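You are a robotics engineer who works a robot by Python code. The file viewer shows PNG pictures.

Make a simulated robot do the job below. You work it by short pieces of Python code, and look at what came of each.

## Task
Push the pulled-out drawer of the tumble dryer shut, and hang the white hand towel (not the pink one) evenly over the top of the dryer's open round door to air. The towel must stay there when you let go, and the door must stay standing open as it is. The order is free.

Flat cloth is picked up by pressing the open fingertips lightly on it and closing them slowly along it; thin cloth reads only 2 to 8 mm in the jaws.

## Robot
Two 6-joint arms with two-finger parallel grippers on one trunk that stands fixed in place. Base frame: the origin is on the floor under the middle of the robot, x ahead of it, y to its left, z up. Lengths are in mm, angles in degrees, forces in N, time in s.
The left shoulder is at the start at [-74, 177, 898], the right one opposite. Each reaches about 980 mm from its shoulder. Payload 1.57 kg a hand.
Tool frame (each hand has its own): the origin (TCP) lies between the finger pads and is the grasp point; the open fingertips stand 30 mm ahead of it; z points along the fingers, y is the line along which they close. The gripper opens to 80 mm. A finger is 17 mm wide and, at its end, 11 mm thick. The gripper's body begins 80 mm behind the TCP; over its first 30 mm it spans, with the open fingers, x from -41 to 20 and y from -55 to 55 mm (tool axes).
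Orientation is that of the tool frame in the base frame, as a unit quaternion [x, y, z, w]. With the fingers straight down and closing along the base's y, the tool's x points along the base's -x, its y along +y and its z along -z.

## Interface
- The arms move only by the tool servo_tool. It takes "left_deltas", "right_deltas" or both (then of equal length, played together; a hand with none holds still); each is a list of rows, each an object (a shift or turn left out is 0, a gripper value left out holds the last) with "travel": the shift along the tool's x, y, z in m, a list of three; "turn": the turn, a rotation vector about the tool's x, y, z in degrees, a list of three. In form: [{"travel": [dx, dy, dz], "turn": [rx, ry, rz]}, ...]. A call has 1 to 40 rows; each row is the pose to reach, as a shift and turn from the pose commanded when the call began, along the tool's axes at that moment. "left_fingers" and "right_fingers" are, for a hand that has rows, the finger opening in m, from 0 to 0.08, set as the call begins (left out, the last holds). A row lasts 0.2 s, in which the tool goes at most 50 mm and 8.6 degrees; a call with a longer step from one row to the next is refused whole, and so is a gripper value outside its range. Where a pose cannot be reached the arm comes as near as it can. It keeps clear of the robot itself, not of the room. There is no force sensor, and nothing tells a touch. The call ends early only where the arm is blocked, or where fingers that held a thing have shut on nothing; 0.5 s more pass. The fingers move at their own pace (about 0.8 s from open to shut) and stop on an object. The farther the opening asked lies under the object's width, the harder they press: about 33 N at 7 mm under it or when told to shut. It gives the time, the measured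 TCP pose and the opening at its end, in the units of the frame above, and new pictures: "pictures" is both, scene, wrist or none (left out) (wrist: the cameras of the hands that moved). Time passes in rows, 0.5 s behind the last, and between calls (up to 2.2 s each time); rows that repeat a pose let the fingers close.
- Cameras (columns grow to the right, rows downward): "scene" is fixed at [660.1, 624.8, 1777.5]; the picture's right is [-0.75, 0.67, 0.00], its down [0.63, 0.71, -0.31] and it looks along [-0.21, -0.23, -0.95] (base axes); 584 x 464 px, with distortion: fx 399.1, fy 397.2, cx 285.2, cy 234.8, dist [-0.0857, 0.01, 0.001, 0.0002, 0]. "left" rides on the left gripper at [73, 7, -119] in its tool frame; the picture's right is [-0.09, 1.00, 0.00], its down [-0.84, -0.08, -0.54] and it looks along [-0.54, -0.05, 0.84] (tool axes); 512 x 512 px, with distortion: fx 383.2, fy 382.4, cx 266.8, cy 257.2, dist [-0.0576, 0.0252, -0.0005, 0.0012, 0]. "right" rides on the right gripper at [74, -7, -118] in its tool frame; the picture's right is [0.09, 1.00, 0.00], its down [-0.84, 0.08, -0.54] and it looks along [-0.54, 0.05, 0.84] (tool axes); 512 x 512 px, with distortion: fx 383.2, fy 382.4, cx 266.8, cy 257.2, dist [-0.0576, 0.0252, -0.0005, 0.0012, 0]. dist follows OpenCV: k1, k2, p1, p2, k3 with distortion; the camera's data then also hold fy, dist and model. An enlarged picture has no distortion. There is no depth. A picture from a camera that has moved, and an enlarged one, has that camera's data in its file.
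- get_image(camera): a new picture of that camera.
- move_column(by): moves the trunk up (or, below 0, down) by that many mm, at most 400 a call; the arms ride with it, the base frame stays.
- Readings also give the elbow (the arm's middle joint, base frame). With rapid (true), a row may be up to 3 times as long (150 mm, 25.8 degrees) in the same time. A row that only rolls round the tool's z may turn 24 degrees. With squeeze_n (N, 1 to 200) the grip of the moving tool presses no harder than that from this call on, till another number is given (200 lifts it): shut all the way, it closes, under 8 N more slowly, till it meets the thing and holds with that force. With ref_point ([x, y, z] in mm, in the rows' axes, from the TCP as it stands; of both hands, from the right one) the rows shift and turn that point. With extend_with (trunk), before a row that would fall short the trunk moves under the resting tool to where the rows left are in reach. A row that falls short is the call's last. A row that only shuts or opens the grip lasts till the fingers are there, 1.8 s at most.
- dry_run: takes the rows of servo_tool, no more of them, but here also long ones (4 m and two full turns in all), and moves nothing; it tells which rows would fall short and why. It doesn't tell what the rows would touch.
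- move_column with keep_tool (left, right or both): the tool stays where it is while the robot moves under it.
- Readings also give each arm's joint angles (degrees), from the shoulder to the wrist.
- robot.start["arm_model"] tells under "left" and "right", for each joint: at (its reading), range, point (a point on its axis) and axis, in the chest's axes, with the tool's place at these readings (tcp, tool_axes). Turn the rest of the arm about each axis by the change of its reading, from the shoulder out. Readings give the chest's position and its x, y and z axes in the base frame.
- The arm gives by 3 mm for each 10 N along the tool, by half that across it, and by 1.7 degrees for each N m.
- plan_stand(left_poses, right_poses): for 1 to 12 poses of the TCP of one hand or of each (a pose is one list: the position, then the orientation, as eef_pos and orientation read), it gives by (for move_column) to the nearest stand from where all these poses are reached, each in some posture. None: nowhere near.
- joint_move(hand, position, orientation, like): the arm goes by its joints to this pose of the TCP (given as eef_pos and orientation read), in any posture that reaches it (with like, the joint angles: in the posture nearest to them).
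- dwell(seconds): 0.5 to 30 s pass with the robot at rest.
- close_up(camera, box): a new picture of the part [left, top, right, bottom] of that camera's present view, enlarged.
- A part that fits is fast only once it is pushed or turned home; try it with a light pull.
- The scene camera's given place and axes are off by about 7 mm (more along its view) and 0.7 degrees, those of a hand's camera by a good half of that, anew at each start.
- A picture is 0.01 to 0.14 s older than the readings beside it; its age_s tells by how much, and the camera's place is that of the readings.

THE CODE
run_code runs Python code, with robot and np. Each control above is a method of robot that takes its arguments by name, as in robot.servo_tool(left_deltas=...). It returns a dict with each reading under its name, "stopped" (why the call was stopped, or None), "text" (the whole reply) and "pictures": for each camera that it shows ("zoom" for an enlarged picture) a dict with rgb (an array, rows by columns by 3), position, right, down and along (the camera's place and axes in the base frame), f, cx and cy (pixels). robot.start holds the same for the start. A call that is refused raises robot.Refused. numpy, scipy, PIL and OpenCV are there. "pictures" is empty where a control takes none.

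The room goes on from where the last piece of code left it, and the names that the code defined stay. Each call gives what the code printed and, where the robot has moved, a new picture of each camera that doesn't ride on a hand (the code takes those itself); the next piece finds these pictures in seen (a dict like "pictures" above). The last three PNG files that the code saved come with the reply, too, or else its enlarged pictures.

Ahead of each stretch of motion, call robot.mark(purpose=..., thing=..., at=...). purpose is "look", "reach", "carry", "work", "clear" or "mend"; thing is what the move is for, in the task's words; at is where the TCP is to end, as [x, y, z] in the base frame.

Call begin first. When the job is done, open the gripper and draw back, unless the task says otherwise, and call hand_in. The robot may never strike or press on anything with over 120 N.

Request:
begin()

```text
The code runs in /workdir/runs/start0.
t: 0.0
left_eef_pos: [322.5, 466.0, 1130.1]
left_orientation: [0.0, 1.0, 0.0, 0.0]
left_grip_width: 80.2
left_joint angles: [43.7, 9.9, 0.0, 55.7, 7.5, 82.2, -44.2]
left_elbow: [34.6, 218.6, 1224.0]
right_eef_pos: [443.2, 18.8, 1081.9]
right_orientation: [0.001, 1.0, 0.0, 0.0]
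right_grip_width: 79.8
right_joint angles: [-24.3, 17.7, 0.0, 58.4, -4.5, 80.1, 24.7]
right_elbow: [81.0, -130.1, 1198.0]
trunk travel left (down, up): [-180.0, 147.0]
chest position: [-103.7, -0.3, 904.0]
chest axes: [[0.9822, -0.0002, -0.1878], [0.0002, 1.0, 0.0], [0.1878, 0.0, 0.9822]]
at 0 s; pictures: scene
```

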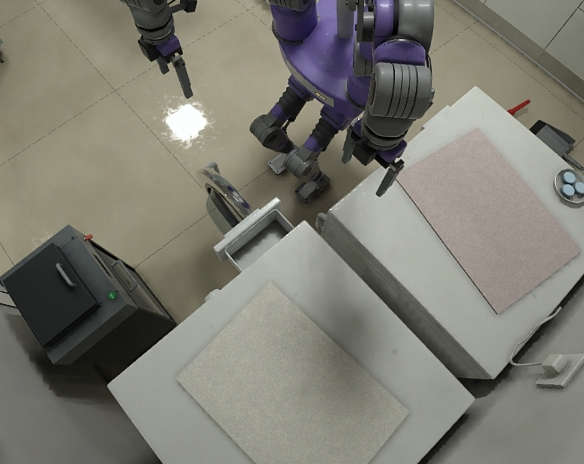

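```python
from PIL import Image
import cv2, json
print(robot.start.keys())
print(robot.start['text'])
print(robot.start['arm_model'])
P={}
for c in ['scene','left','right']:
    r=robot.get_image(camera=c)
    p=r['pictures'][c]; P[c]=p
    print(c,{k:v for k,v in p.items() if k!='rgb'})
    Image.fromarray(p['rgb']).resize((p['rgb'].shape[1]*2,p['rgb'].shape[0]*2),Image.LANCZOS).save(c+'0.png')
```

```text
dict_keys(['stopped', 'text', 't', 'left_eef_pos', 'left_orientation', 'left_grip_width', 'left_joint angles', 'left_elbow', 'right_eef_pos', 'right_orientation', 'right_grip_width', 'right_joint angles', 'right_elbow', 'trunk travel left (down, up)', 'chest position', 'chest axes', 'pictures', 'arm_model'])
t: 0.0
left_eef_pos: [322.5, 466.0, 1130.1]
left_orientation: [0.0, 1.0, 0.0, 0.0]
left_grip_width: 80.2
left_joint angles: [43.7, 9.9, 0.0, 55.7, 7.5, 82.2, -44.2]
left_elbow: [34.6, 218.6, 1224.0]
right_eef_pos: [443.2, 18.8, 1081.9]
right_orientation: [0.001, 1.0, 0.0, 0.0]
right_grip_width: 79.8
right_joint angles: [-24.3, 17.7, 0.0, 58.4, -4.5, 80.1, 24.7]
right_elbow: [81.0, -130.1, 1198.0]
trunk travel left (down, up): [-180.0, 147.0]
chest position: [-103.7, -0.3, 904.0]
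chest axes: [[0.9822, -0.0002, -0.1878], [0.0002, 1.0, 0.0], [0.1878, 0.0, 0.9822]]
{'left': {'at': [43.7, 9.89, 0.0, 55.67, 7.53, 82.16, -44.23], 'range': [[-129.0, 129.0], [-52.0, 84.0], [0.0, 0.0], [28.0, 167.0], [-164.0, 164.0], [-115.0, 115.0], [-172.0, 172.0]], 'point': [[30.0, 176.6, -161.9], [30.0, 176.6, 0.0], [42.8, 188.8, 101.4], [72.6, 217.3, 338.1], [261.8, 398.1, 516.7], [334.1, 467.1, 516.7], [346.3, 467.2, 452.9]], 'axis': [[0.0, 0.0, 1.0], [0.0, 0.0, 0.0], [0.0, 0.0, 0.0], [0.0, 0.0, 0.0], [-0.723, -0.6909, 0.0], [-0.6849, 0.7167, -0.1311], [-0.1884, -0.0004, 0.9821]], 'slides': [False, False, False, False, False, False, False], 'tcp': [375.5, 467.2, 300.7], 'tool_axes': [[-0.9821, 0.0002, -0.1884], [0.0002, 1.0, 0.0004], [0.1884, 0.0004, -0.9821]]}, 'right': {'at': [-24.33, 17.75, 0.0, 58.44, -4.51, 80.12, 24.73], 'range': [[-129.0, 129.0], [-52.0, 84.0], [0.0, 0.0], [28.0, 167.0], [-164.0, 164.0], [-115.0, 115.0], [-172.0, 172.0]], 'point': [[30.0, -176.6, -161.9], [30.0, -176.6, 0.0], [58.6, -163.6, 98.1], [125.3, -133.5, 326.9], [371.3, -22.2, 492.7], [462.4, 19.0, 492.7], [474.6, 19.0, 428.8]], 'axis': [[0.0, 0.0, -1.0], [0.0, 0.0, 0.0], [0.0, 0.0, 0.0], [0.0, 0.0, 0.0], [0.9112, 0.4121, 0.0], [-0.4108, 0.9083, -0.0786], [0.1882, 0.0001, -0.9821]], 'slides': [False, False, False, False, False, False, False], 'tcp': [503.8, 19.0, 276.6], 'tool_axes': [[-0.9821, 0.0001, -0.1882], [0.0001, 1.0, 0.0001], [0.1882, 0.0001, -0.9821]]}}
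scene {'position': array([ 660.1,  624.8, 1777.5]), 'right': array([-0.7468,  0.665 ,  0.    ]), 'down': array([ 0.6322,  0.71  , -0.3102]), 'along': array([-0.2063, -0.2317, -0.9507]), 'f': 399.1, 'cx': 285.2, 'cy': 234.8, 'fy': 397.2, 'dist': array([-0.0857,  0.01  ,  0.001 ,  0.0002,  0.    ]), 'model': 'radial', 'age_s': 0.126}
left {'position': array([ 249. ,  473.2, 1249. ]), 'right': array([9.310e-02, 9.956e-01, 9.000e-04]), 'down': array([ 0.8365, -0.0788,  0.5423]), 'along': array([ 0.54  , -0.0498, -0.8402]), 'f': 383.2, 'cx': 266.8, 'cy': 257.2, 'fy': 382.4, 'dist': array([-0.0576,  0.0252, -0.0005,  0.0012,  0.    ]), 'model': 'radial', 'age_s': 0.116}
right {'position': array([ 369.3,   10.7, 1197.7]), 'right': array([-9.110e-02,  9.959e-01, -3.000e-04]), 'down': array([0.8359, 0.0767, 0.5435]), 'along': array([ 0.5413,  0.0492, -0.8395]), 'f': 383.2, 'cx': 266.8, 'cy': 257.2, 'fy': 382.4, 'dist': array([-0.0576,  0.0252, -0.0005,  0.0012,  0.    ]), 'model': 'radial', 'age_s': 0.132}
at 0 s; pictures: scene0.png, left0.png, right0.png
```

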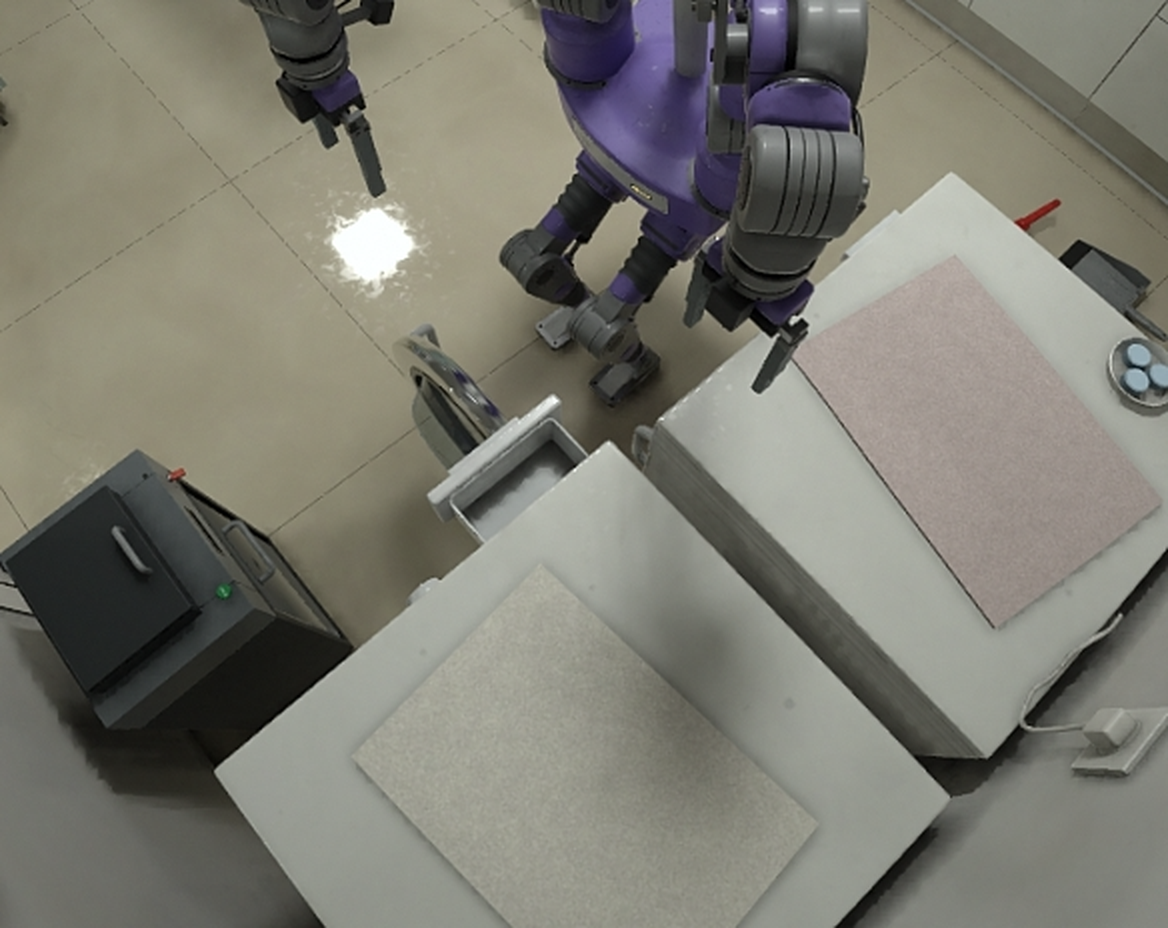

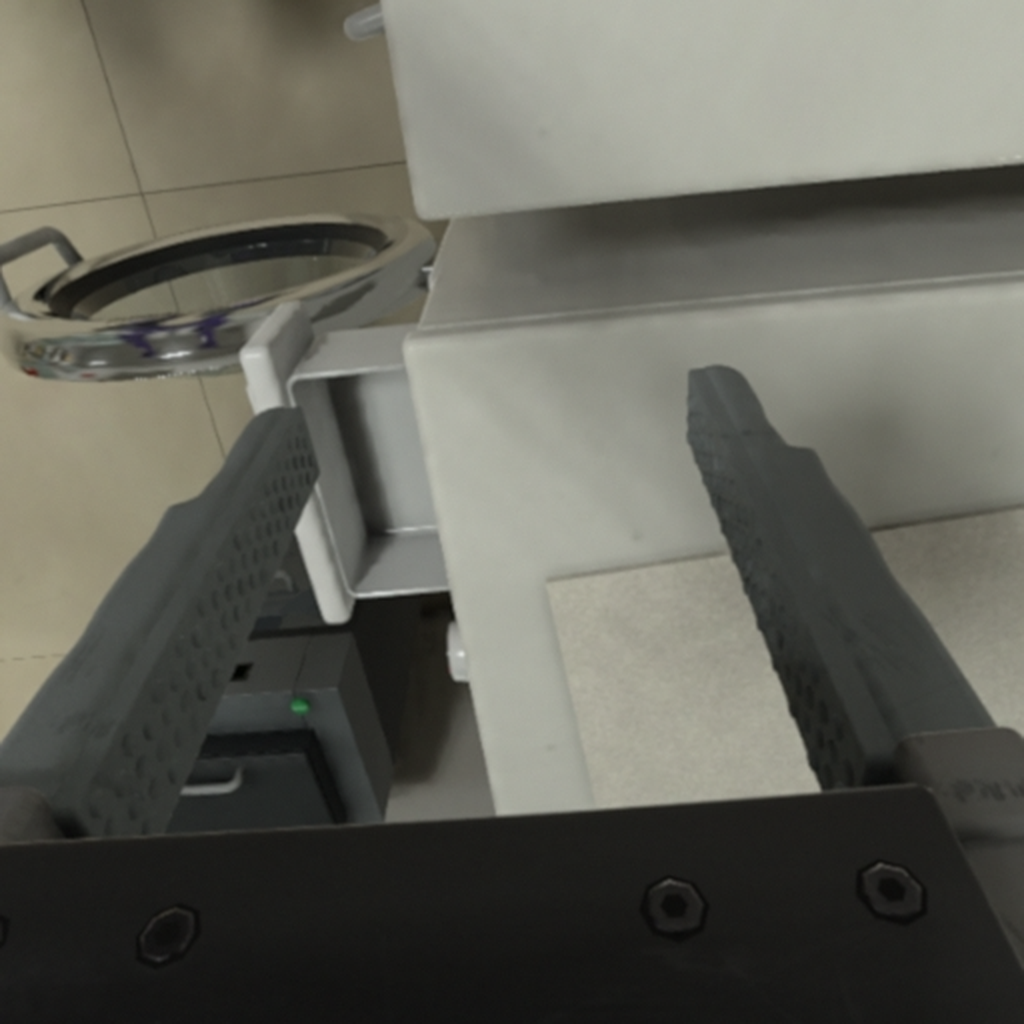

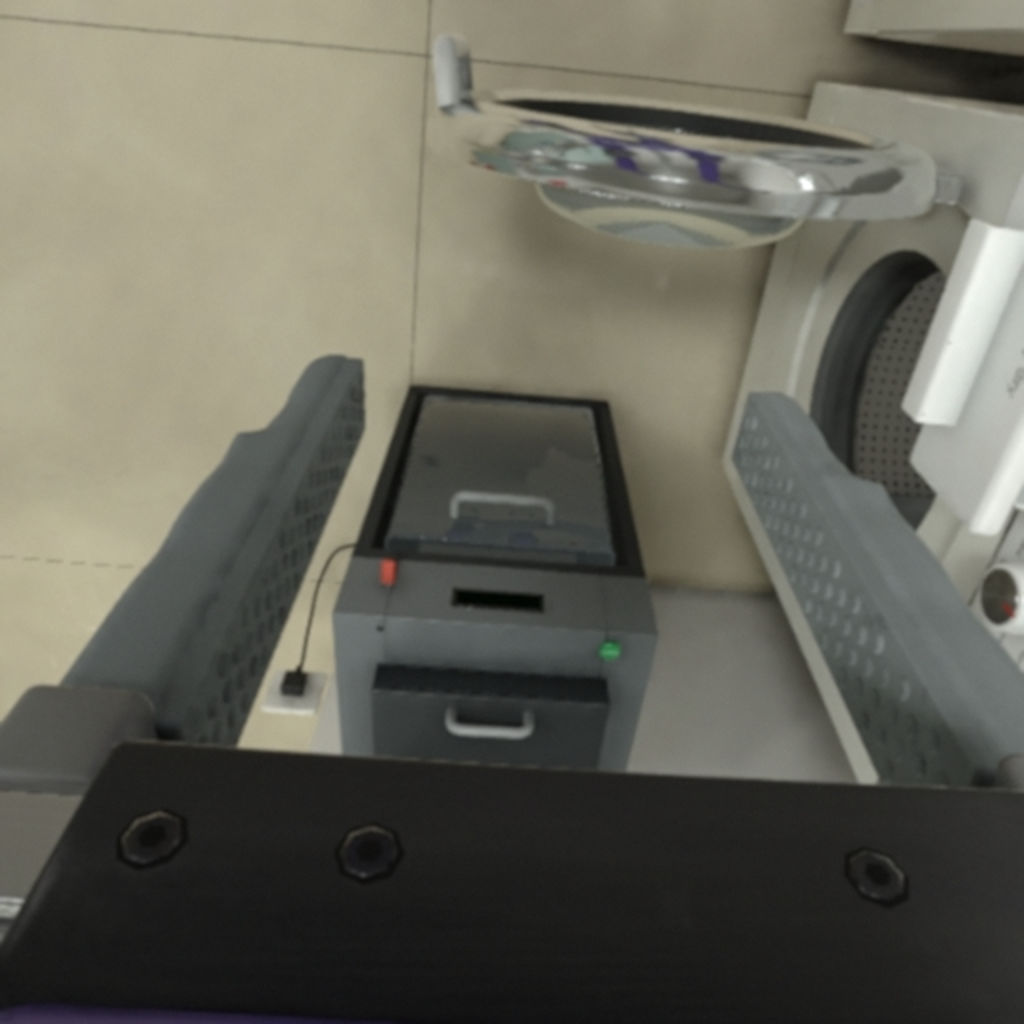

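```python
from scipy.spatial.transform import Rotation as R
def ray(p,u,v):
    K=np.array([[p['f'],0,p['cx']],[0,p.get('fy',p['f']),p['cy']],[0,0,1]])
    d=p.get('dist',None)
    d=np.zeros(5) if d is None else np.array(d,float)
    n=cv2.undistortPoints(np.array([[[u,v]]],float),K,d)[0,0]
    w=n[0]*np.array(p['right'])+n[1]*np.array(p['down'])+np.array(p['along'])
    return np.array(p['position'],float),w/np.linalg.norm(w)
def onz(p,u,v,z):
    o,w=ray(p,u,v); return o+w*(z-o[2])/w[2]
def tri(*obs):
    A=np.zeros((3,3));b=np.zeros(3);rs=[]
    for p,u,v in obs:
        o,w=ray(p,u,v);M=np.eye(3)-np.outer(w,w);A+=M;b+=M@o;rs.append((o,M))
    x=np.linalg.solve(A,b)
    return x.round(1),[round(float(np.linalg.norm(M@(x-o))),1) for o,M in rs]
def proj(p,X):
    X=np.atleast_2d(np.array(X,float))-np.array(p['position'])
    c=np.stack([X@np.array(p['right']),X@np.array(p['down']),X@np.array(p['along'])],1)
    K=np.array([[p['f'],0,p['cx']],[0,p.get('fy',p['f']),p['cy']],[0,0,1]])
    d=p.get('dist',None)
    d=np.zeros(5) if d is None else np.array(d,float)
    return cv2.projectPoints(c,np.zeros(3),np.zeros(3),K,d)[0][:,0]
Z={}
def zoom(name,c,box):
    r=robot.close_up(camera=c,box=box); p=r['pictures']['zoom']; Z[name]=p
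    Image.fromarray(p['rgb']).save(name+'.png'); print(name,p['rgb'].shape,{k:v for k,v in p.items() if k!='rgb'})
    return p
zoom('s_door','scene',[180,145,330,295]);
zoom('l_door','left',[0,80,256,336]);
zoom('r_door','right',[200,0,512,312]);
```

```text
s_door (462, 584, 3) {'position': array([ 660.1,  624.8, 1777.5]), 'right': array([-0.7468,  0.665 ,  0.    ]), 'down': array([ 0.6322,  0.71  , -0.3102]), 'along': array([-0.2063, -0.2317, -0.9507]), 'f': 1211.5, 'cx': 385.0, 'cy': 276.9, 'age_s': 0.126}
l_door (512, 512, 3) {'position': array([ 249. ,  473.2, 1249. ]), 'right': array([9.310e-02, 9.956e-01, 9.000e-04]), 'down': array([ 0.8365, -0.0788,  0.5423]), 'along': array([ 0.54  , -0.0498, -0.8402]), 'f': 741.4, 'cx': 532.9, 'cy': 354.4, 'age_s': 0.116}
r_door (512, 512, 3) {'position': array([ 369.3,   10.7, 1197.7]), 'right': array([-9.110e-02,  9.959e-01, -3.000e-04]), 'down': array([0.8359, 0.0767, 0.5435]), 'along': array([ 0.5413,  0.0492, -0.8395]), 'f': 610.5, 'cx': 109.6, 'cy': 422.6, 'age_s': 0.132}
at 0 s; pictures: s_door.png, l_door.png, r_door.png
```

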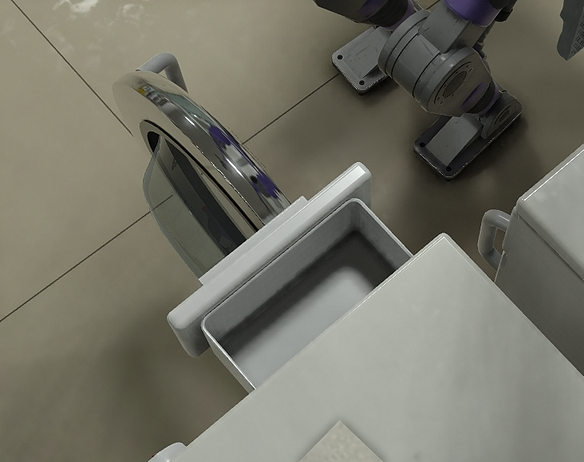

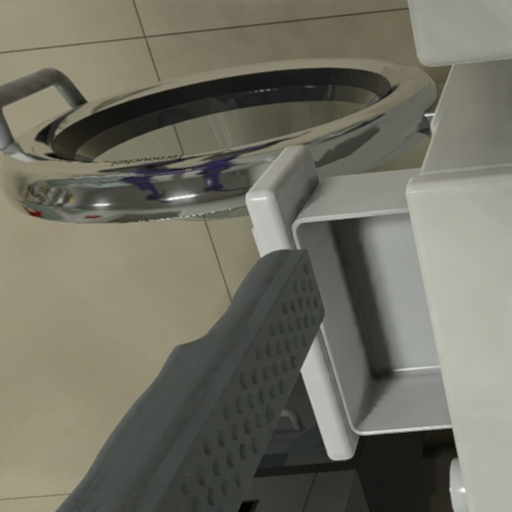

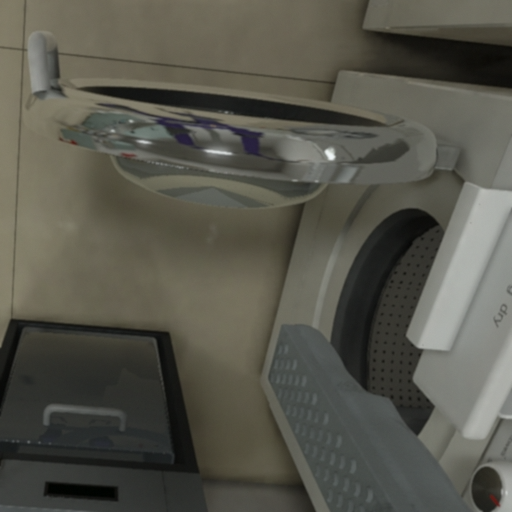

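```python
S,L,Rr=P['scene'],P['left'],P['right']
h=lambda p,u,v:(p,u/2-.25,v/2-.25)
print('dryer corner',tri(h(S,609,441),h(L,405,337)))
print('towel corner',tri(h(S,541,563),h(L,547,581)))
print('drawer near top',tri((Z['s_door'],360,163),(Z['l_door'],249,192)))
print('drawer far top',tri((Z['s_door'],167,317),(Z['l_door'],333,459),(Z['r_door'],470,437)))
print('green',tri(h(S,224,591),h(L,300,705),h(Rr,610,651)))
print('washer corner',tri(h(S,660,418),h(L,420,216)))
print('speck1',tri(h(S,423,652),h(L,549,747)))
print('handle top',tri((Z['s_door'],168,60),(Z['l_door'],0,100),(Z['r_door'],42,50)))
print('floor cross',tri(h(L,143,193),h(Rr,428,56)), onz(*h(L,143,193),0), onz(*h(Rr,428,56),0))
print('hinge',tri((Z['l_door'],428,123),(Z['r_door'],447,155)))
print('knob',tri(h(S,425,590),h(L,458,652),h(Rr,1010,598)))
zoom('s_towel','scene',[165,264,425,464]);
zoom('s_door2','scene',[185,150,275,240]);
zoom('r_door2','right',[205,0,490,140]);
```

```text
dryer corner (array([391.8, 391. , 827.1]), [5.0, 5.0])
towel corner (array([561.9, 456.7, 843.4]), [3.9, 3.9])
drawer near top (array([395.9, 290.7, 810.5]), [6.2, 6.2])
drawer far top (array([603.1, 296.2, 823.2]), [6.9, 6.6, 5.6])
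green (array([915.5, 134.4, 603.4]), [5.9, 8.4, 5.7])
washer corner (array([325. , 412.7, 836. ]), [5.5, 5.5])
speck1 (array([733. , 444.1, 838.2]), [4.1, 4.1])
handle top (array([391. , -56.4, 504.8]), [5.1, 8.7, 4.3])
floor cross (array([ 404.5, -127.8,   41.3]), [7.7, 7.7]) [ 402.06155116 -150.08848966    0.        ] [ 413.61451463 -131.00962183    0.        ]
hinge (array([441.3, 356.7, 536. ]), [4.6, 4.6])
knob (array([681.9, 375.8, 778.8]), [5.5, 6.1, 4.9])
s_towel (462, 584, 3) {'position': array([ 660.1,  624.8, 1777.5]), 'right': array([-0.7468,  0.665 ,  0.    ]), 'down': array([ 0.6322,  0.71  , -0.3102]), 'along': array([-0.2063, -0.2317, -0.9507]), 'f': 863.2, 'cx': 269.6, 'cy': -59.5, 'age_s': 0.126}
s_door2 (462, 584, 3) {'position': array([ 660.1,  624.8, 1777.5]), 'right': array([-0.7468,  0.665 ,  0.    ]), 'down': array([ 0.6322,  0.71  , -0.3102]), 'along': array([-0.2063, -0.2317, -0.9507]), 'f': 2020.7, 'cx': 574.0, 'cy': 435.7, 'age_s': 0.126}
r_door2 (512, 512, 3) {'position': array([ 369.3,   10.7, 1197.7]), 'right': array([-9.110e-02,  9.959e-01, -3.000e-04]), 'down': array([0.8359, 0.0767, 0.5435]), 'along': array([ 0.5413,  0.0492, -0.8395]), 'f': 670.2, 'cx': 110.9, 'cy': 485.5, 'age_s': 0.132}
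at 0 s; pictures: s_towel.png, s_door2.png, r_door2.png
```

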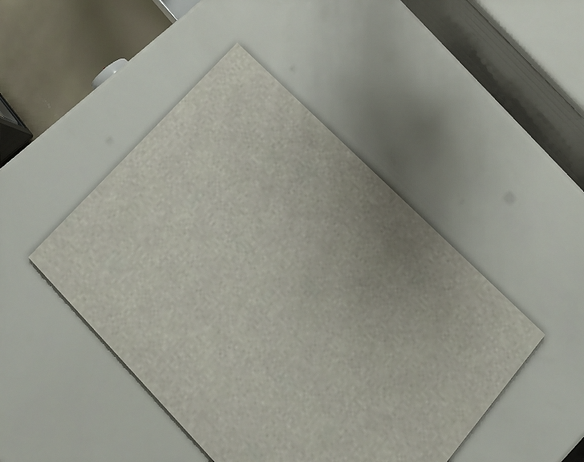

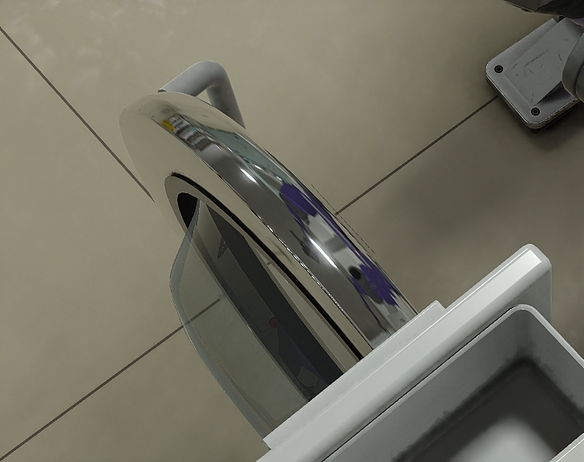

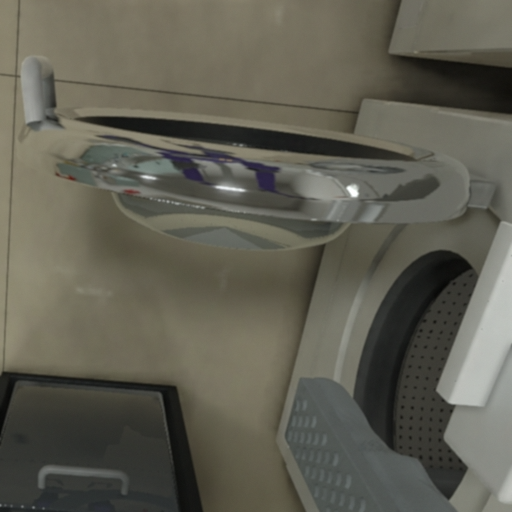

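```python
def quat(zdir,ydir):
    z=np.array(zdir,float);z/=np.linalg.norm(z);y=np.array(ydir,float);y-=z*(y@z);y/=np.linalg.norm(y)
    return R.from_matrix(np.stack([np.cross(y,z),y,z],1))
def tilt(t,az):
    t=np.radians(t);a=np.radians(az);return np.array([np.sin(t)*np.cos(a),np.sin(t)*np.sin(a),-np.cos(t)])
for z in (835,850):
    print(z,[onz(Z['s_towel'],u,v,z).round(0) for u,v in [(238,42),(29,259),(545,335)]], [onz(*h(S,u,v),z).round(0) for u,v in [(609,441),(215,771),(951,798)]])
for pos in [(710,500),(835,500),(590,500)]:
  for t in (0,15,30,45,60):
    zd=tilt(t,0);p=np.array([*pos,845])-30*zd
    try:
        r=robot.plan_stand(left_poses=[list(p)+list(quat(zd,[0,1,0]).as_quat())]);print('L',pos,t,r['text'])
    except robot.Refused as e: print('L',pos,t,e)
for pos in [(590,500)]:
  for t in (0,15,30,45,60):
    zd=tilt(t,0);p=np.array([*pos,845])-30*zd
    try:
        r=robot.plan_stand(right_poses=[list(p)+list(quat(zd,[0,1,0]).as_quat())]);print('R',pos,t,r['text'])
    except robot.Refused as e: print('R',pos,t,e)
zoom('s_lh','scene',[325,115,425,205]);
zoom('s_rh','scene',[125,20,225,110]);
zoom('l_top','left',[180,80,436,336]);
```

```text
835 [array([560., 460., 835.]), array([868., 488., 835.]), array([526., 888., 835.])] [array([394., 398., 835.]), array([997., 396., 835.]), array([395., 972., 835.])]
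850 [array([562., 463., 850.]), array([865., 490., 850.]), array([528., 884., 850.])] [array([398., 402., 850.]), array([992., 399., 850.]), array([399., 966., 850.])]
L (710, 500) 0 by: None
L (710, 500) 15 by: None
L (710, 500) 30 by: 100.0
L (710, 500) 45 by: 100.0
L (710, 500) 60 by: 100.0
L (835, 500) 0 by: None
L (835, 500) 15 by: None
L (835, 500) 30 by: None
L (835, 500) 45 by: None
L (835, 500) 60 by: None
L (590, 500) 0 by: None
L (590, 500) 15 by: 100.0
L (590, 500) 30 by: 100.0
L (590, 500) 45 by: 0.0
L (590, 500) 60 by: 0.0
R (590, 500) 0 by: None
R (590, 500) 15 by: None
R (590, 500) 30 by: None
R (590, 500) 45 by: None
R (590, 500) 60 by: None
s_lh (462, 584, 3) {'position': array([ 660.1,  624.8, 1777.5]), 'right': array([-0.7468,  0.665 ,  0.    ]), 'down': array([ 0.6322,  0.71  , -0.3102]), 'along': array([-0.2063, -0.2317, -0.9507]), 'f': 1987.5, 'cx': -162.4, 'cy': 611.5, 'age_s': 0.126}
s_rh (462, 584, 3) {'position': array([ 660.1,  624.8, 1777.5]), 'right': array([-0.7468,  0.665 ,  0.    ]), 'down': array([ 0.6322,  0.71  , -0.3102]), 'along': array([-0.2063, -0.2317, -0.9507]), 'f': 1873.5, 'cx': 827.0, 'cy': 1057.4, 'age_s': 0.126}
l_top (512, 512, 3) {'position': array([ 249. ,  473.2, 1249. ]), 'right': array([9.310e-02, 9.956e-01, 9.000e-04]), 'down': array([ 0.8365, -0.0788,  0.5423]), 'along': array([ 0.54  , -0.0498, -0.8402]), 'f': 752.6, 'cx': 173.4, 'cy': 354.9, 'age_s': 0.116}
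at 0 s; pictures: scene, s_lh.png, s_rh.png, l_top.png
```

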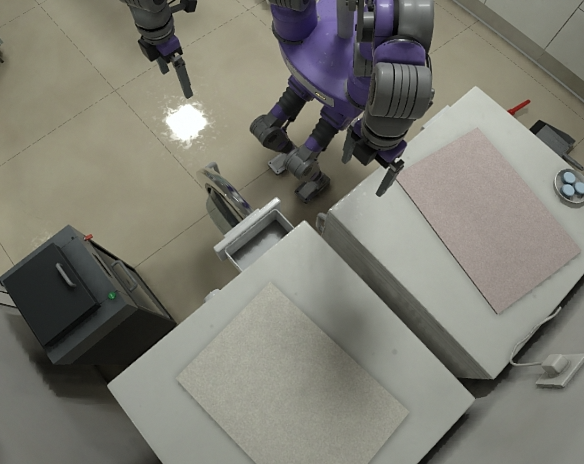

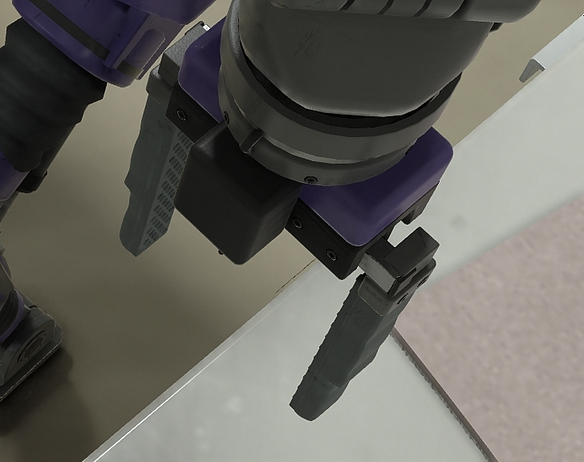

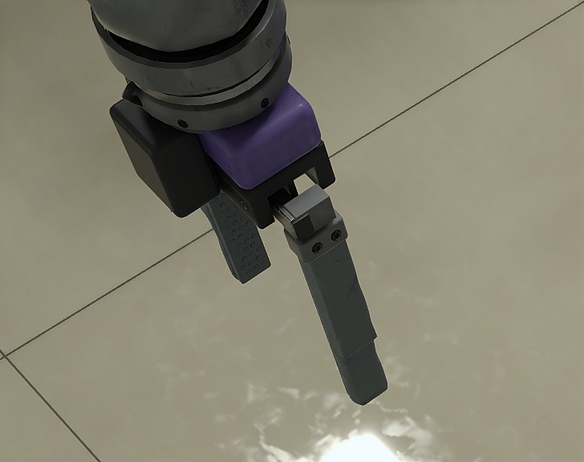

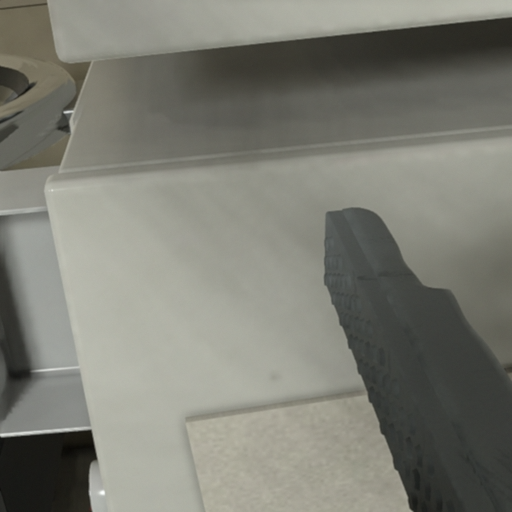

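```python
def tips(pos,q,w):
    Rm=R.from_quat(q);out=[]
    for s in (-1,1):
        for x,y in [(-8.5,w/2),(8.5,w/2),(8.5,w/2+11),(-8.5,w/2+11)]:
            out.append(np.array(pos)+Rm.apply([x,s*y,30]))
    return np.array(out)
def draw(p,polys,name,sc=2,col=(255,0,0),closed=True):
    im=cv2.resize(np.ascontiguousarray(p['rgb']),None,fx=sc,fy=sc,interpolation=cv2.INTER_CUBIC)
    for X in polys:
        uv=((proj(p,X)+.5)*sc-.5)
        cv2.polylines(im,[(uv*16).round().astype(np.int32)],closed,col,1,cv2.LINE_AA,4)
    if name: Image.fromarray(im).save(name)
    return im
st=robot.start
tl=tips(st['left_eef_pos'],st['left_orientation'],80);tr=tips(st['right_eef_pos'],st['right_orientation'],80)
a=draw(Z['s_lh'],[tl[:4],tl[4:]],None);b=draw(Z['s_rh'],[tr[:4],tr[4:]],None)
Image.fromarray(np.hstack([a[300:,100:900],b[300:,300:900]])).save('a.png')
a=draw(L,[tl[:4],tl[4:]],None,3);b=draw(Rr,[tr[:4],tr[4:]],None,3)
Image.fromarray(np.vstack([a[450:850,250:1350],b[450:850,250:1350]])).save('b.png')
```

```text
at 0 s; pictures: a.png, b.png
```

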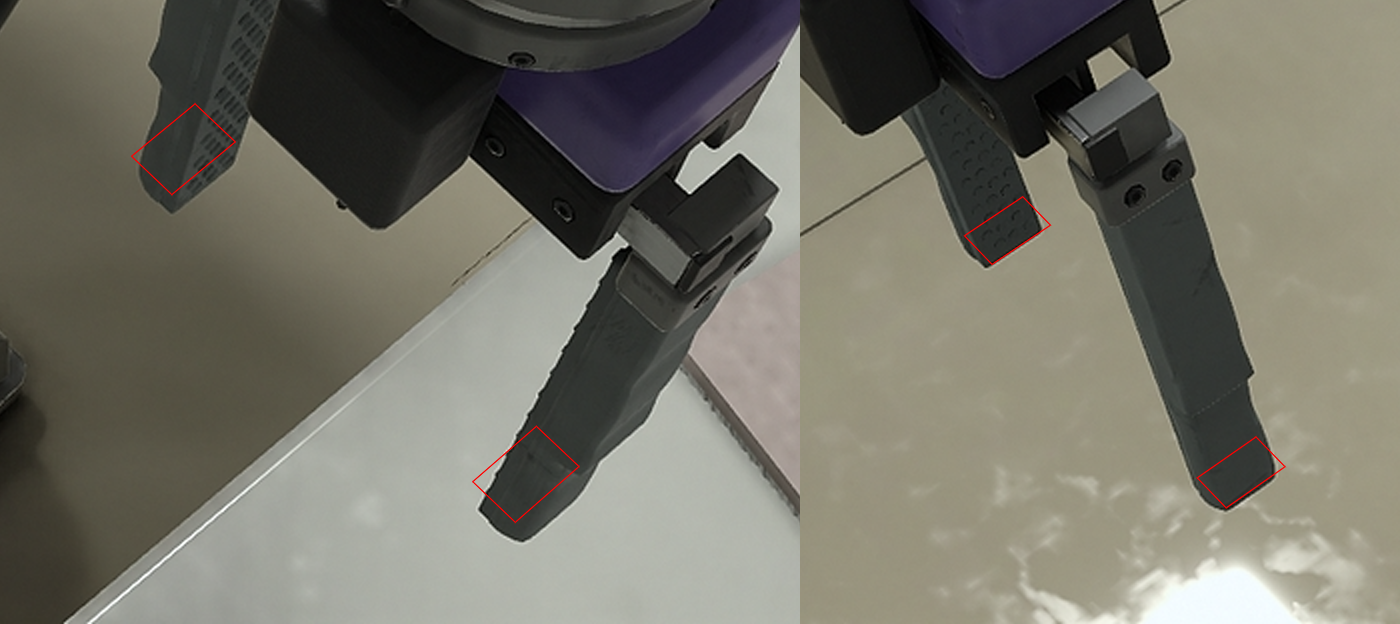

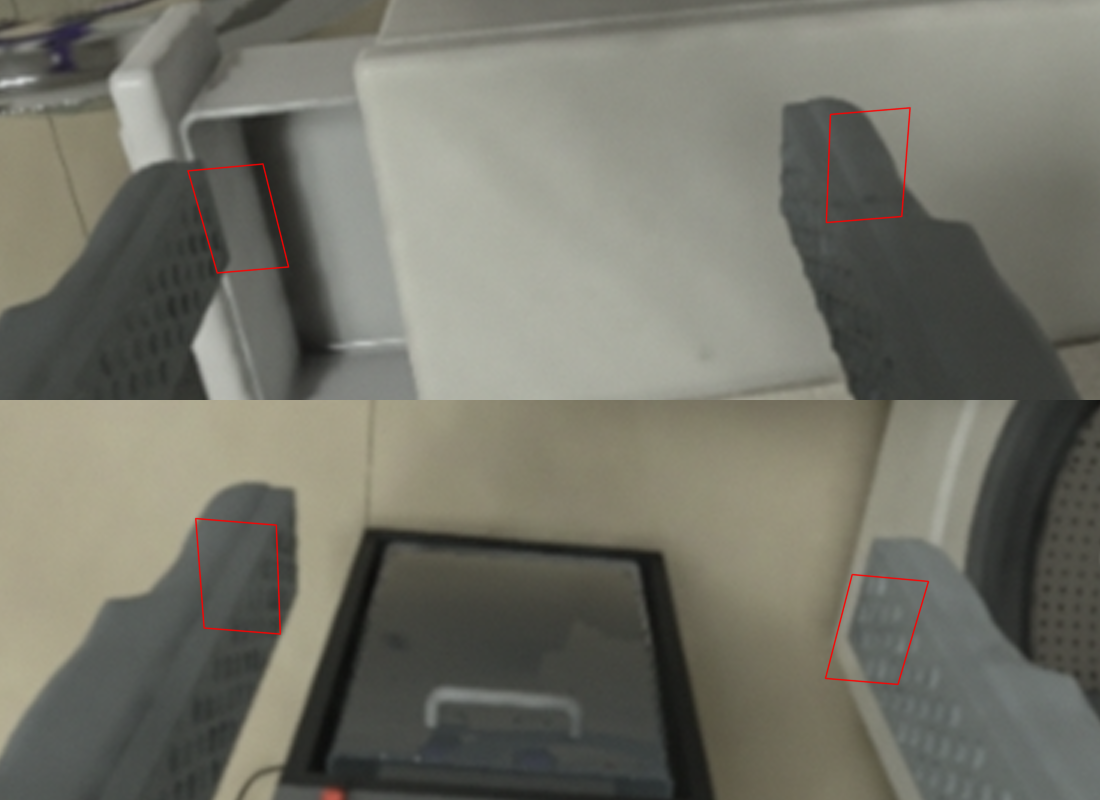

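```python
from scipy.optimize import least_squares
for k,p in P.items(): p['cam']=k
for k,p in Z.items(): p['cam']={'s':'scene','l':'left','r':'right'}[k[0]]
CAL={c:np.zeros(6) for c in ['scene','left','right']}
def cal(p,C=None):
    C=C or CAL; d=C[p['cam']]
    M=np.stack([p['right'],p['down'],p['along']],1)
    M2=M@R.from_rotvec(np.radians(d[3:])).as_matrix()
    q=dict(p);q['position']=p['position']+M@d[:3];q['right'],q['down'],q['along']=M2.T
    return q
def sc(p,u,v,s,ox=0,oy=0): return (p,(u+ox+.5)/s-.5,(v+oy+.5)/s-.5)
def tipc(pos,q,w,x,s): return np.array(pos)+R.from_quat(q).apply([x*8.1,s*w/2,30])
lp,lq,rp,rq=st['left_eef_pos'],st['left_orientation'],st['right_eef_pos'],st['right_orientation']
known=[(sc(L,199,161,3,250,450),tipc(lp,lq,80,1,-1)),(sc(L,228,262,3,250,450),tipc(lp,lq,80,-1,-1)),
(sc(L,783,104,3,250,450),tipc(lp,lq,80,1,1)),(sc(L,780,205,3,250,450),tipc(lp,lq,80,-1,1)),
(sc(Rr,294,489,3,250,50),tipc(rp,rq,80,1,-1)),(sc(Rr,297,592,3,250,50),tipc(rp,rq,80,-1,-1)),
(sc(Rr,872,540,3,250,50),tipc(rp,rq,80,1,1)),(sc(Rr,848,640,3,250,50),tipc(rp,rq,80,-1,1)),
(sc(Z['s_lh'],173,212,2,100,300),tipc(lp,lq,80,-1,-1)),(sc(Z['s_lh'],238,160,2,100,300),tipc(lp,lq,80,1,-1)),(sc(Z['s_lh'],479,510,2,100,300),tipc(lp,lq,80,-1,1)),
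(sc(Z['s_rh'],988,267,2,-500,300),tipc(rp,rq,80,-1,-1)),(sc(Z['s_rh'],1042,230,2,-500,300),tipc(rp,rq,80,1,-1))]
pts={'dcorner':[(Z['s_door'],443,235),(Z['l_top'],50,190)],
'tcorner':[(Z['s_towel'],238,43),(Z['l_top'],186,421)],
'speck1':[(Z['s_towel'],109,141),h(L,549,747)],
'speck2':[(Z['s_towel'],293,68),(Z['l_top'],275,376)],
'dr_near':[(Z['s_door'],360,165),(Z['l_door'],251,196)],
'dr_far':[(Z['s_door'],169,317),(Z['l_door'],333,458),(Z['r_door'],477,436)],
'green':[h(S,224,591),h(L,300,705),h(Rr,610,651)],
'wcorner':[(Z['s_door'],518,203),(Z['l_top'],58,61)],
'floor':[h(L,143,193),(Z['r_door2'],17,76)],
'hinge':[(Z['l_door'],426,114),(Z['r_door2'],473,184)],
}
def resid(o,X,C):
    p,u,v=o; q=cal(p,C); a,w=ray(q,u,v); d=X-a; n=np.linalg.norm(d)
    return np.cross(w,d)/np.hypot(0.5,n*0.0015)
def BA(known,pts,flat):
    names=list(pts)
    x0=np.concatenate([CAL[c] for c in CAL]+[tri(*[(cal(p),u,v) for p,u,v in pts[n]])[0] for n in names]+[[845]])
    def f(x):
        C={c:x[6*i:6*i+6] for i,c in enumerate(CAL)};X=dict(zip(names,x[18:-1].reshape(-1,3)));r=[]
        r+=[C['scene']/[5,5,8,.5,.5,.5],C['left']/[3,3,4,.3,.3,.3],C['right']/[3,3,4,.3,.3,.3]]
        for o,Y in known:r.append(resid(o,Y,C))
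        for n in names:
            for o in pts[n]:r.append(resid(o,X[n],C))
            if n.startswith('floor'): r.append([X[n][2]])
            if n in flat: r.append([(X[n][2]-x[-1]-flat[n])/1.])
        return np.concatenate(r)
    s=least_squares(f,x0,loss='soft_l1',diff_step=None,x_scale=1.0,jac='3-point')
    x=s.x;C={c:x[6*i:6*i+6] for i,c in enumerate(CAL)};X=dict(zip(names,x[18:-1].reshape(-1,3)))
    cov=np.linalg.inv(s.jac.T@s.jac)
    for c in C:print(c,C[c].round(2))
    for n in names:print(n,X[n].round(1),[round(float(np.linalg.norm(resid(o,X[n],C))),1) for o in pts[n]])
    print('known',[round(float(np.linalg.norm(resid(o,Y,C))),1) for o,Y in known]);print('top',x[-1],np.sqrt(cov[-1,-1]))
    return C,X
flat={'dcorner':-1,'tcorner':3,'speck1':0,'speck2':0}
C,X=BA(known,pts,flat)
print(proj(cal(Z['s_door2'],C),X['floor']))
```

```text
scene [ 0.85 -2.74  7.4   0.15  0.02 -0.25]
left [ 6.9  -0.94  4.74 -0.56  0.21  0.4 ]
right [-2.64  5.83  1.17  0.23 -0.04 -0.01]
dcorner [395.5 401.  851.6] [0.6, 0.3]
tcorner [558.7 461.3 856. ] [0.6, 0.5]
speck1 [724.9 448.8 852.3] [0.9, 0.6]
speck2 [531.2 520.5 852.8] [0.2, 0.2]
dr_near [398.4 300.6 824.2] [0.3, 0.2]
dr_far [601.6 300.2 826.9] [1.2, 0.5, 1.1]
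green [914.5 136.8 606.8] [0.4, 0.4, 0.3]
wcorner [330.2 417.6 848.6] [1.1, 0.4]
floor [ 414.4 -133.4   -0. ] [0.1, 0.1]
hinge [445.7 361.4 505.1] [0.8, 0.7]
known [0.4, 0.5, 0.2, 1.4, 0.3, 0.6, 0.4, 0.4, 0.5, 0.5, 0.8, 0.3, 0.0]
top 852.7029189975165 2.706750669854992
[[233.47837026 291.79181046]]
at 0 s; pictures: none, as the robot has not moved
```

```python
CAL=C
zoom('l_door3','left',[0,90,130,220]);Z['l_door3']['cam']='left'
zoom('l_door4','left',[110,80,240,210]);Z['l_door4']['cam']='left'
zoom('r_door3','right',[205,0,345,140]);Z['r_door3']['cam']='right'
zoom('r_door4','right',[345,10,500,165]);Z['r_door4']['cam']='right'
Image.fromarray(np.vstack([np.hstack([Z['l_door3']['rgb'],Z['l_door4']['rgb']]),np.hstack([Z['r_door3']['rgb'],Z['r_door4']['rgb']])])).save('a.png')
zoom('r_drawer','right',[380,90,512,280]);Z['r_drawer']['cam']='right'
zoom('s_drawer','scene',[205,190,315,280]);Z['s_drawer']['cam']='scene'
TW=[onz(cal(Z['s_towel']),u,v,855) for u,v in [(238,42),(29,259),(545,335)]]
print(np.round(TW),np.linalg.norm(TW[1]-TW[0]),np.linalg.norm(TW[2]-TW[0]))
print([onz(cal(S),u/2-.25,v/2-.25,851).round(0) for u,v in [(609,441),(215,771),(951,798)]])
```

```text
l_door3 (512, 512, 3) {'position': array([ 249. ,  473.2, 1249. ]), 'right': array([9.310e-02, 9.956e-01, 9.000e-04]), 'down': array([ 0.8365, -0.0788,  0.5423]), 'along': array([ 0.54  , -0.0498, -0.8402]), 'f': 1429.4, 'cx': 1026.8, 'cy': 647.8, 'age_s': 0.116}
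l_door4 (512, 512, 3) {'position': array([ 249. ,  473.2, 1249. ]), 'right': array([9.310e-02, 9.956e-01, 9.000e-04]), 'down': array([ 0.8365, -0.0788,  0.5423]), 'along': array([ 0.54  , -0.0498, -0.8402]), 'f': 1468.4, 'cx': 614.0, 'cy': 693.4, 'age_s': 0.116}
r_door3 (512, 512, 3) {'position': array([ 369.3,   10.7, 1197.7]), 'right': array([-9.110e-02,  9.959e-01, -3.000e-04]), 'down': array([0.8359, 0.0767, 0.5435]), 'along': array([ 0.5413,  0.0492, -0.8395]), 'f': 1348.5, 'cx': 227.2, 'cy': 927.1, 'age_s': 0.132}
r_door4 (512, 512, 3) {'position': array([ 369.3,   10.7, 1197.7]), 'right': array([-9.110e-02,  9.959e-01, -3.000e-04]), 'down': array([0.8359, 0.0767, 0.5435]), 'along': array([ 0.5413,  0.0492, -0.8395]), 'f': 1211.2, 'cx': -246.9, 'cy': 805.3, 'age_s': 0.132}
r_drawer (512, 512, 3) {'position': array([ 369.3,   10.7, 1197.7]), 'right': array([-9.110e-02,  9.959e-01, -3.000e-04]), 'down': array([0.8359, 0.0767, 0.5435]), 'along': array([ 0.5413,  0.0492, -0.8395]), 'f': 1006.4, 'cx': -217.2, 'cy': 450.6, 'age_s': 0.132}
s_drawer (462, 584, 3) {'position': array([ 660.1,  624.8, 1777.5]), 'right': array([-0.7468,  0.665 ,  0.    ]), 'down': array([ 0.6322,  0.71  , -0.3102]), 'along': array([-0.2063, -0.2317, -0.9507]), 'f': 2028.8, 'cx': 420.9, 'cy': 230.1, 'age_s': 0.126}
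[[557. 460. 855.]
 [856. 488. 855.]
 [522. 876. 855.]] 300.52195686324933 417.4209089009383
[array([394., 398., 851.]), array([983., 399., 851.]), array([393., 959., 851.])]
at 0 s; pictures: a.png, r_drawer.png, s_drawer.png
```

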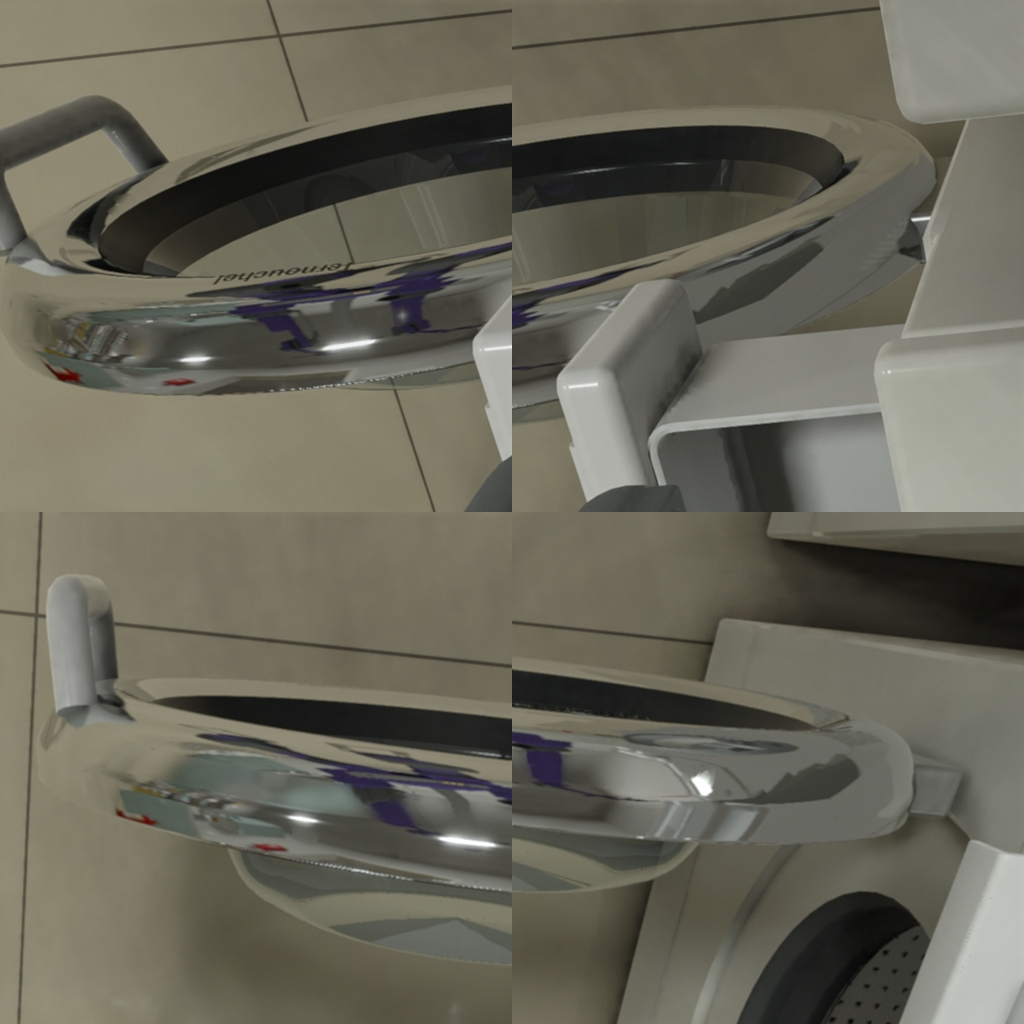

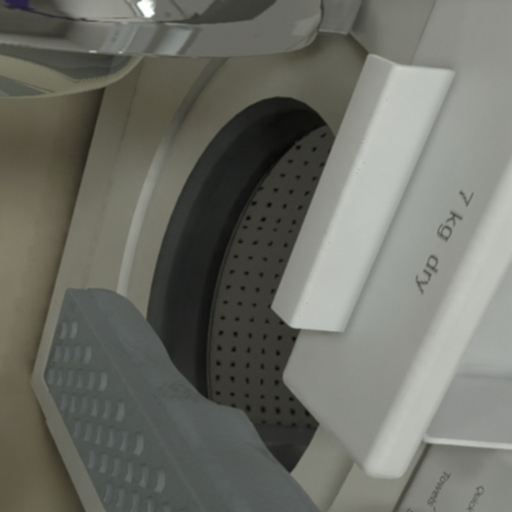

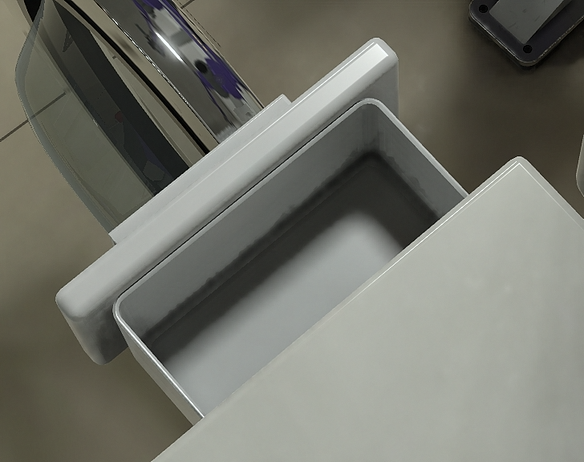

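```python
sil=[(Z['l_door3'],u,v) for u,v in [(250,133),(400,99),(500,86),(50,373),(130,393),(220,394),(2,310)]]+\
[(Z['l_door4'],u-512,v) for u,v in [(600,116),(750,106),(870,116),(925,148),(934,180),(850,297),(800,325)]]+\
[(Z['r_door3'],u,v-512) for u,v in [(200,678),(350,681),(490,691),(39,770),(120,820),(230,847),(400,877),(500,889)]]+\
[(Z['r_door4'],u-512,v-512) for u,v in [(600,666),(750,689),(870,717),(914,770),(880,835),(780,843)]]+\
[(Z['s_door2'],u,v) for u,v in [(120,125),(135,100),(170,92),(260,146),(320,200),(380,266),(145,185)]]
th=np.linspace(0,2*np.pi,721)
def ring(x,dr=0,dn=0):
    a=np.radians(x[3]);e=np.array([-np.sin(a),np.cos(a),0]);n=np.array([np.cos(a),np.sin(a),0])
    return x[:3]+(x[4]+dr)*(np.outer(np.cos(th),e)+np.outer(np.sin(th),[0,0,1]))+dn*n
def fsil(x,sil=sil):
    Q=ring(x);r=[]
    for p,u,v in sil:
        o,w=ray(cal(p),u,v);r.append(np.linalg.norm(np.cross(Q-o,w),axis=1).min()-x[5])
    return np.array(r)
s=least_squares(fsil,[440,140,470,0,200,25.]);DOOR=s.x;print(s.x.round(1),s.fun.round(1))
def ony(p,u,v,y):
    o,w=ray(cal(p),u,v);return (o+w*(y-o[1])/w[1]).round(1)
ct=lambda *ob:tri(*[(cal(p),u,v) for p,u,v in ob])
print('lip near',ct((Z['s_drawer'],283,94),(Z['r_drawer'],394,64)))
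print('lip far',ct((Z['s_drawer'],108,234),(Z['r_drawer'],292,327)))
print('face pts',[ony(Z['r_drawer'],u,v,298) for u,v in [(454,70),(344,331),(284,378),(364,470)]])
print('box far corner',ct((Z['s_drawer'],117,312),(Z['l_door'],359,432)))
print('drawer side meets front',ony(Z['l_door4'],706-512,343,319),ony(Z['l_door4'],903-512,326,399))
print('drawer top back',onz(cal(Z['s_drawer']),396,57,826),onz(cal(Z['s_drawer']),378,39,826),onz(cal(Z['l_door4']),615-512,380,826),onz(cal(Z['l_door4']),557-512,385,826))
ims=[draw(cal(Z[k]),[ring(DOOR,DOOR[5])],None,1) [:462,:512] for k in ['s_door2','l_door','r_door2']]
Image.fromarray(np.hstack(ims)).save('a.png')
```

```text
[ 4.465e+02  1.382e+02  4.527e+02 -2.000e-01  2.111e+02  1.720e+01] [  0.5   1.5   0.4  -3.6   0.9   1.7 -14.6  -0.4   0.1   1.4   0.7  -2.2
   3.1   4.4   1.    5.4   8.1  -2.7   2.4   1.9   1.6   1.1   3.4   3.8
   2.9  -6.5   4.    2.3   0.8 -11.7 -12.1  -3.5  -0.2   1.    3.1]
lip near (array([440.9, 267.8, 764. ]), [1.0, 1.0])
lip far (array([560.2, 268.1, 765.9]), [0.8, 0.8])
face pts [array([443. , 298. , 756.5]), array([563.8, 298. , 758.5]), array([607.3, 298. , 726.3]), array([607.4, 298. , 814.5])]
box far corner (array([586.4, 321.5, 818.6]), [0.3, 0.3])
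drawer side meets front [418.1 319.  744. ] [400.6 399.  798.9]
drawer top back [397.51205619 312.29114824 826.        ] [397.84073633 298.84194297 826.        ] [399.30028243 315.5198246  826.        ] [399.10464483 297.8675034  826.        ]
at 0 s; pictures: a.png
```

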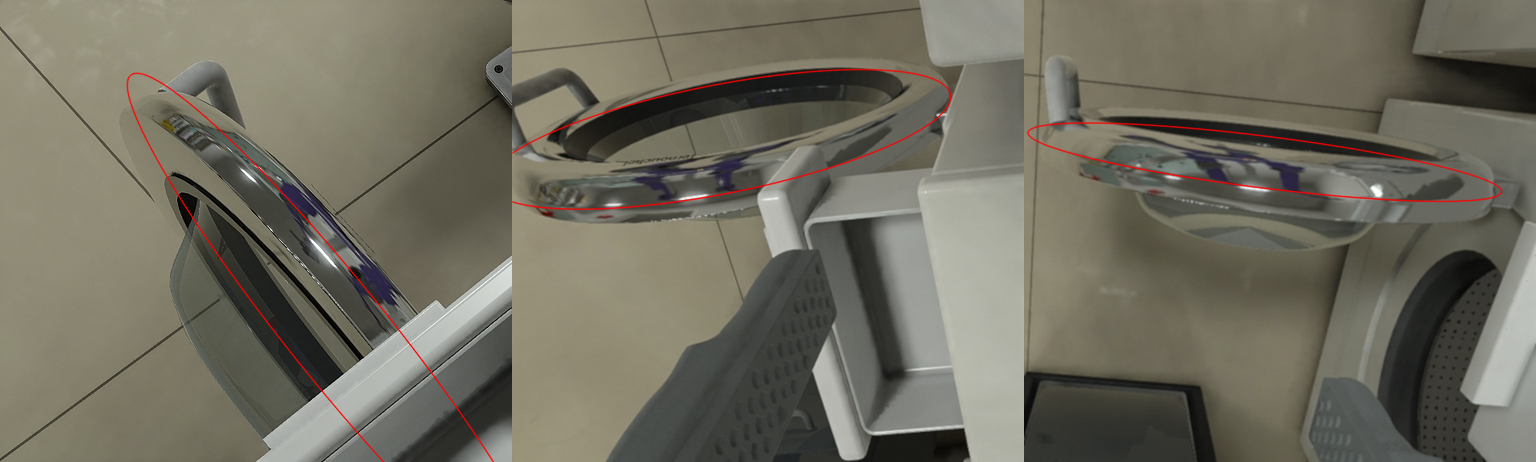

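```python
np.set_printoptions(suppress=True,linewidth=160)
def doorpts(x):
    # rounded-rectangle section: outer radius x4, half thickness x5, corner radius x6
    out=[]
    for sg in (-1,1):
        for a in np.linspace(0,np.pi/2,8):
            out.append(ring(x,-x[6]+x[6]*np.cos(a),sg*(x[5]-x[6]+x[6]*np.sin(a)))[::4])
    return np.vstack(out)
from scipy.spatial import ConvexHull
def fsil2(x,sil=sil):
    Q=doorpts(x);r=[];H={}
    for p,u,v in sil:
        if id(p) not in H: H[id(p)]=ConvexHull(proj(cal(p),Q)).equations
        r.append((H[id(p)]@[u,v,1]).max()/p['f']*np.linalg.norm(x[:3]-p['position']))
    return np.array(r+[(x[6]-20)/5])
s=least_squares(fsil2,[446,140,460,0,210,24.,20],loss='soft_l1');DOOR=s.x;print(s.x.round(1),s.fun.round(1));print(np.sqrt(np.diag(np.linalg.inv(s.jac.T@s.jac))).round(1))
def hullpoly(p,Q): return Q[ConvexHull(proj(p,Q)).vertices]
ims=[draw(cal(Z[k]),[hullpoly(cal(Z[k]),doorpts(DOOR))],None,1) [:462,:512] for k in ['s_door2','l_door','r_door2']]
Image.fromarray(np.hstack(ims)).save('a.png')
print('bowl',[onz(cal(Z['r_door2']),245,250,z).round() for z in (540,560,580)])
```

```text
[447.8 143.3 447.2  -0.  218.8  19.6   6.7] [-0.1  0.2 -1.4 -0.1  1.7  1.1 -4.2 -2.4 -2.9 -2.8 -0.4  1.5 -0.   2.1  0.4  4.4  6.8  2.6  0.3 -1.3 -2.1 -2.9  1.7  1.9  0.5 -0.9  2.6 -0.7  0.7  1.8 -7.
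 -3.3 -0.2  0.5 -0.4 -2.7]
[0.3 0.9 1.5 0.1 1.2 0.7 3.5]
bowl [array([519., 149., 540.]), array([515., 145., 560.]), array([510., 141., 580.])]
at 0 s; pictures: a.png
```

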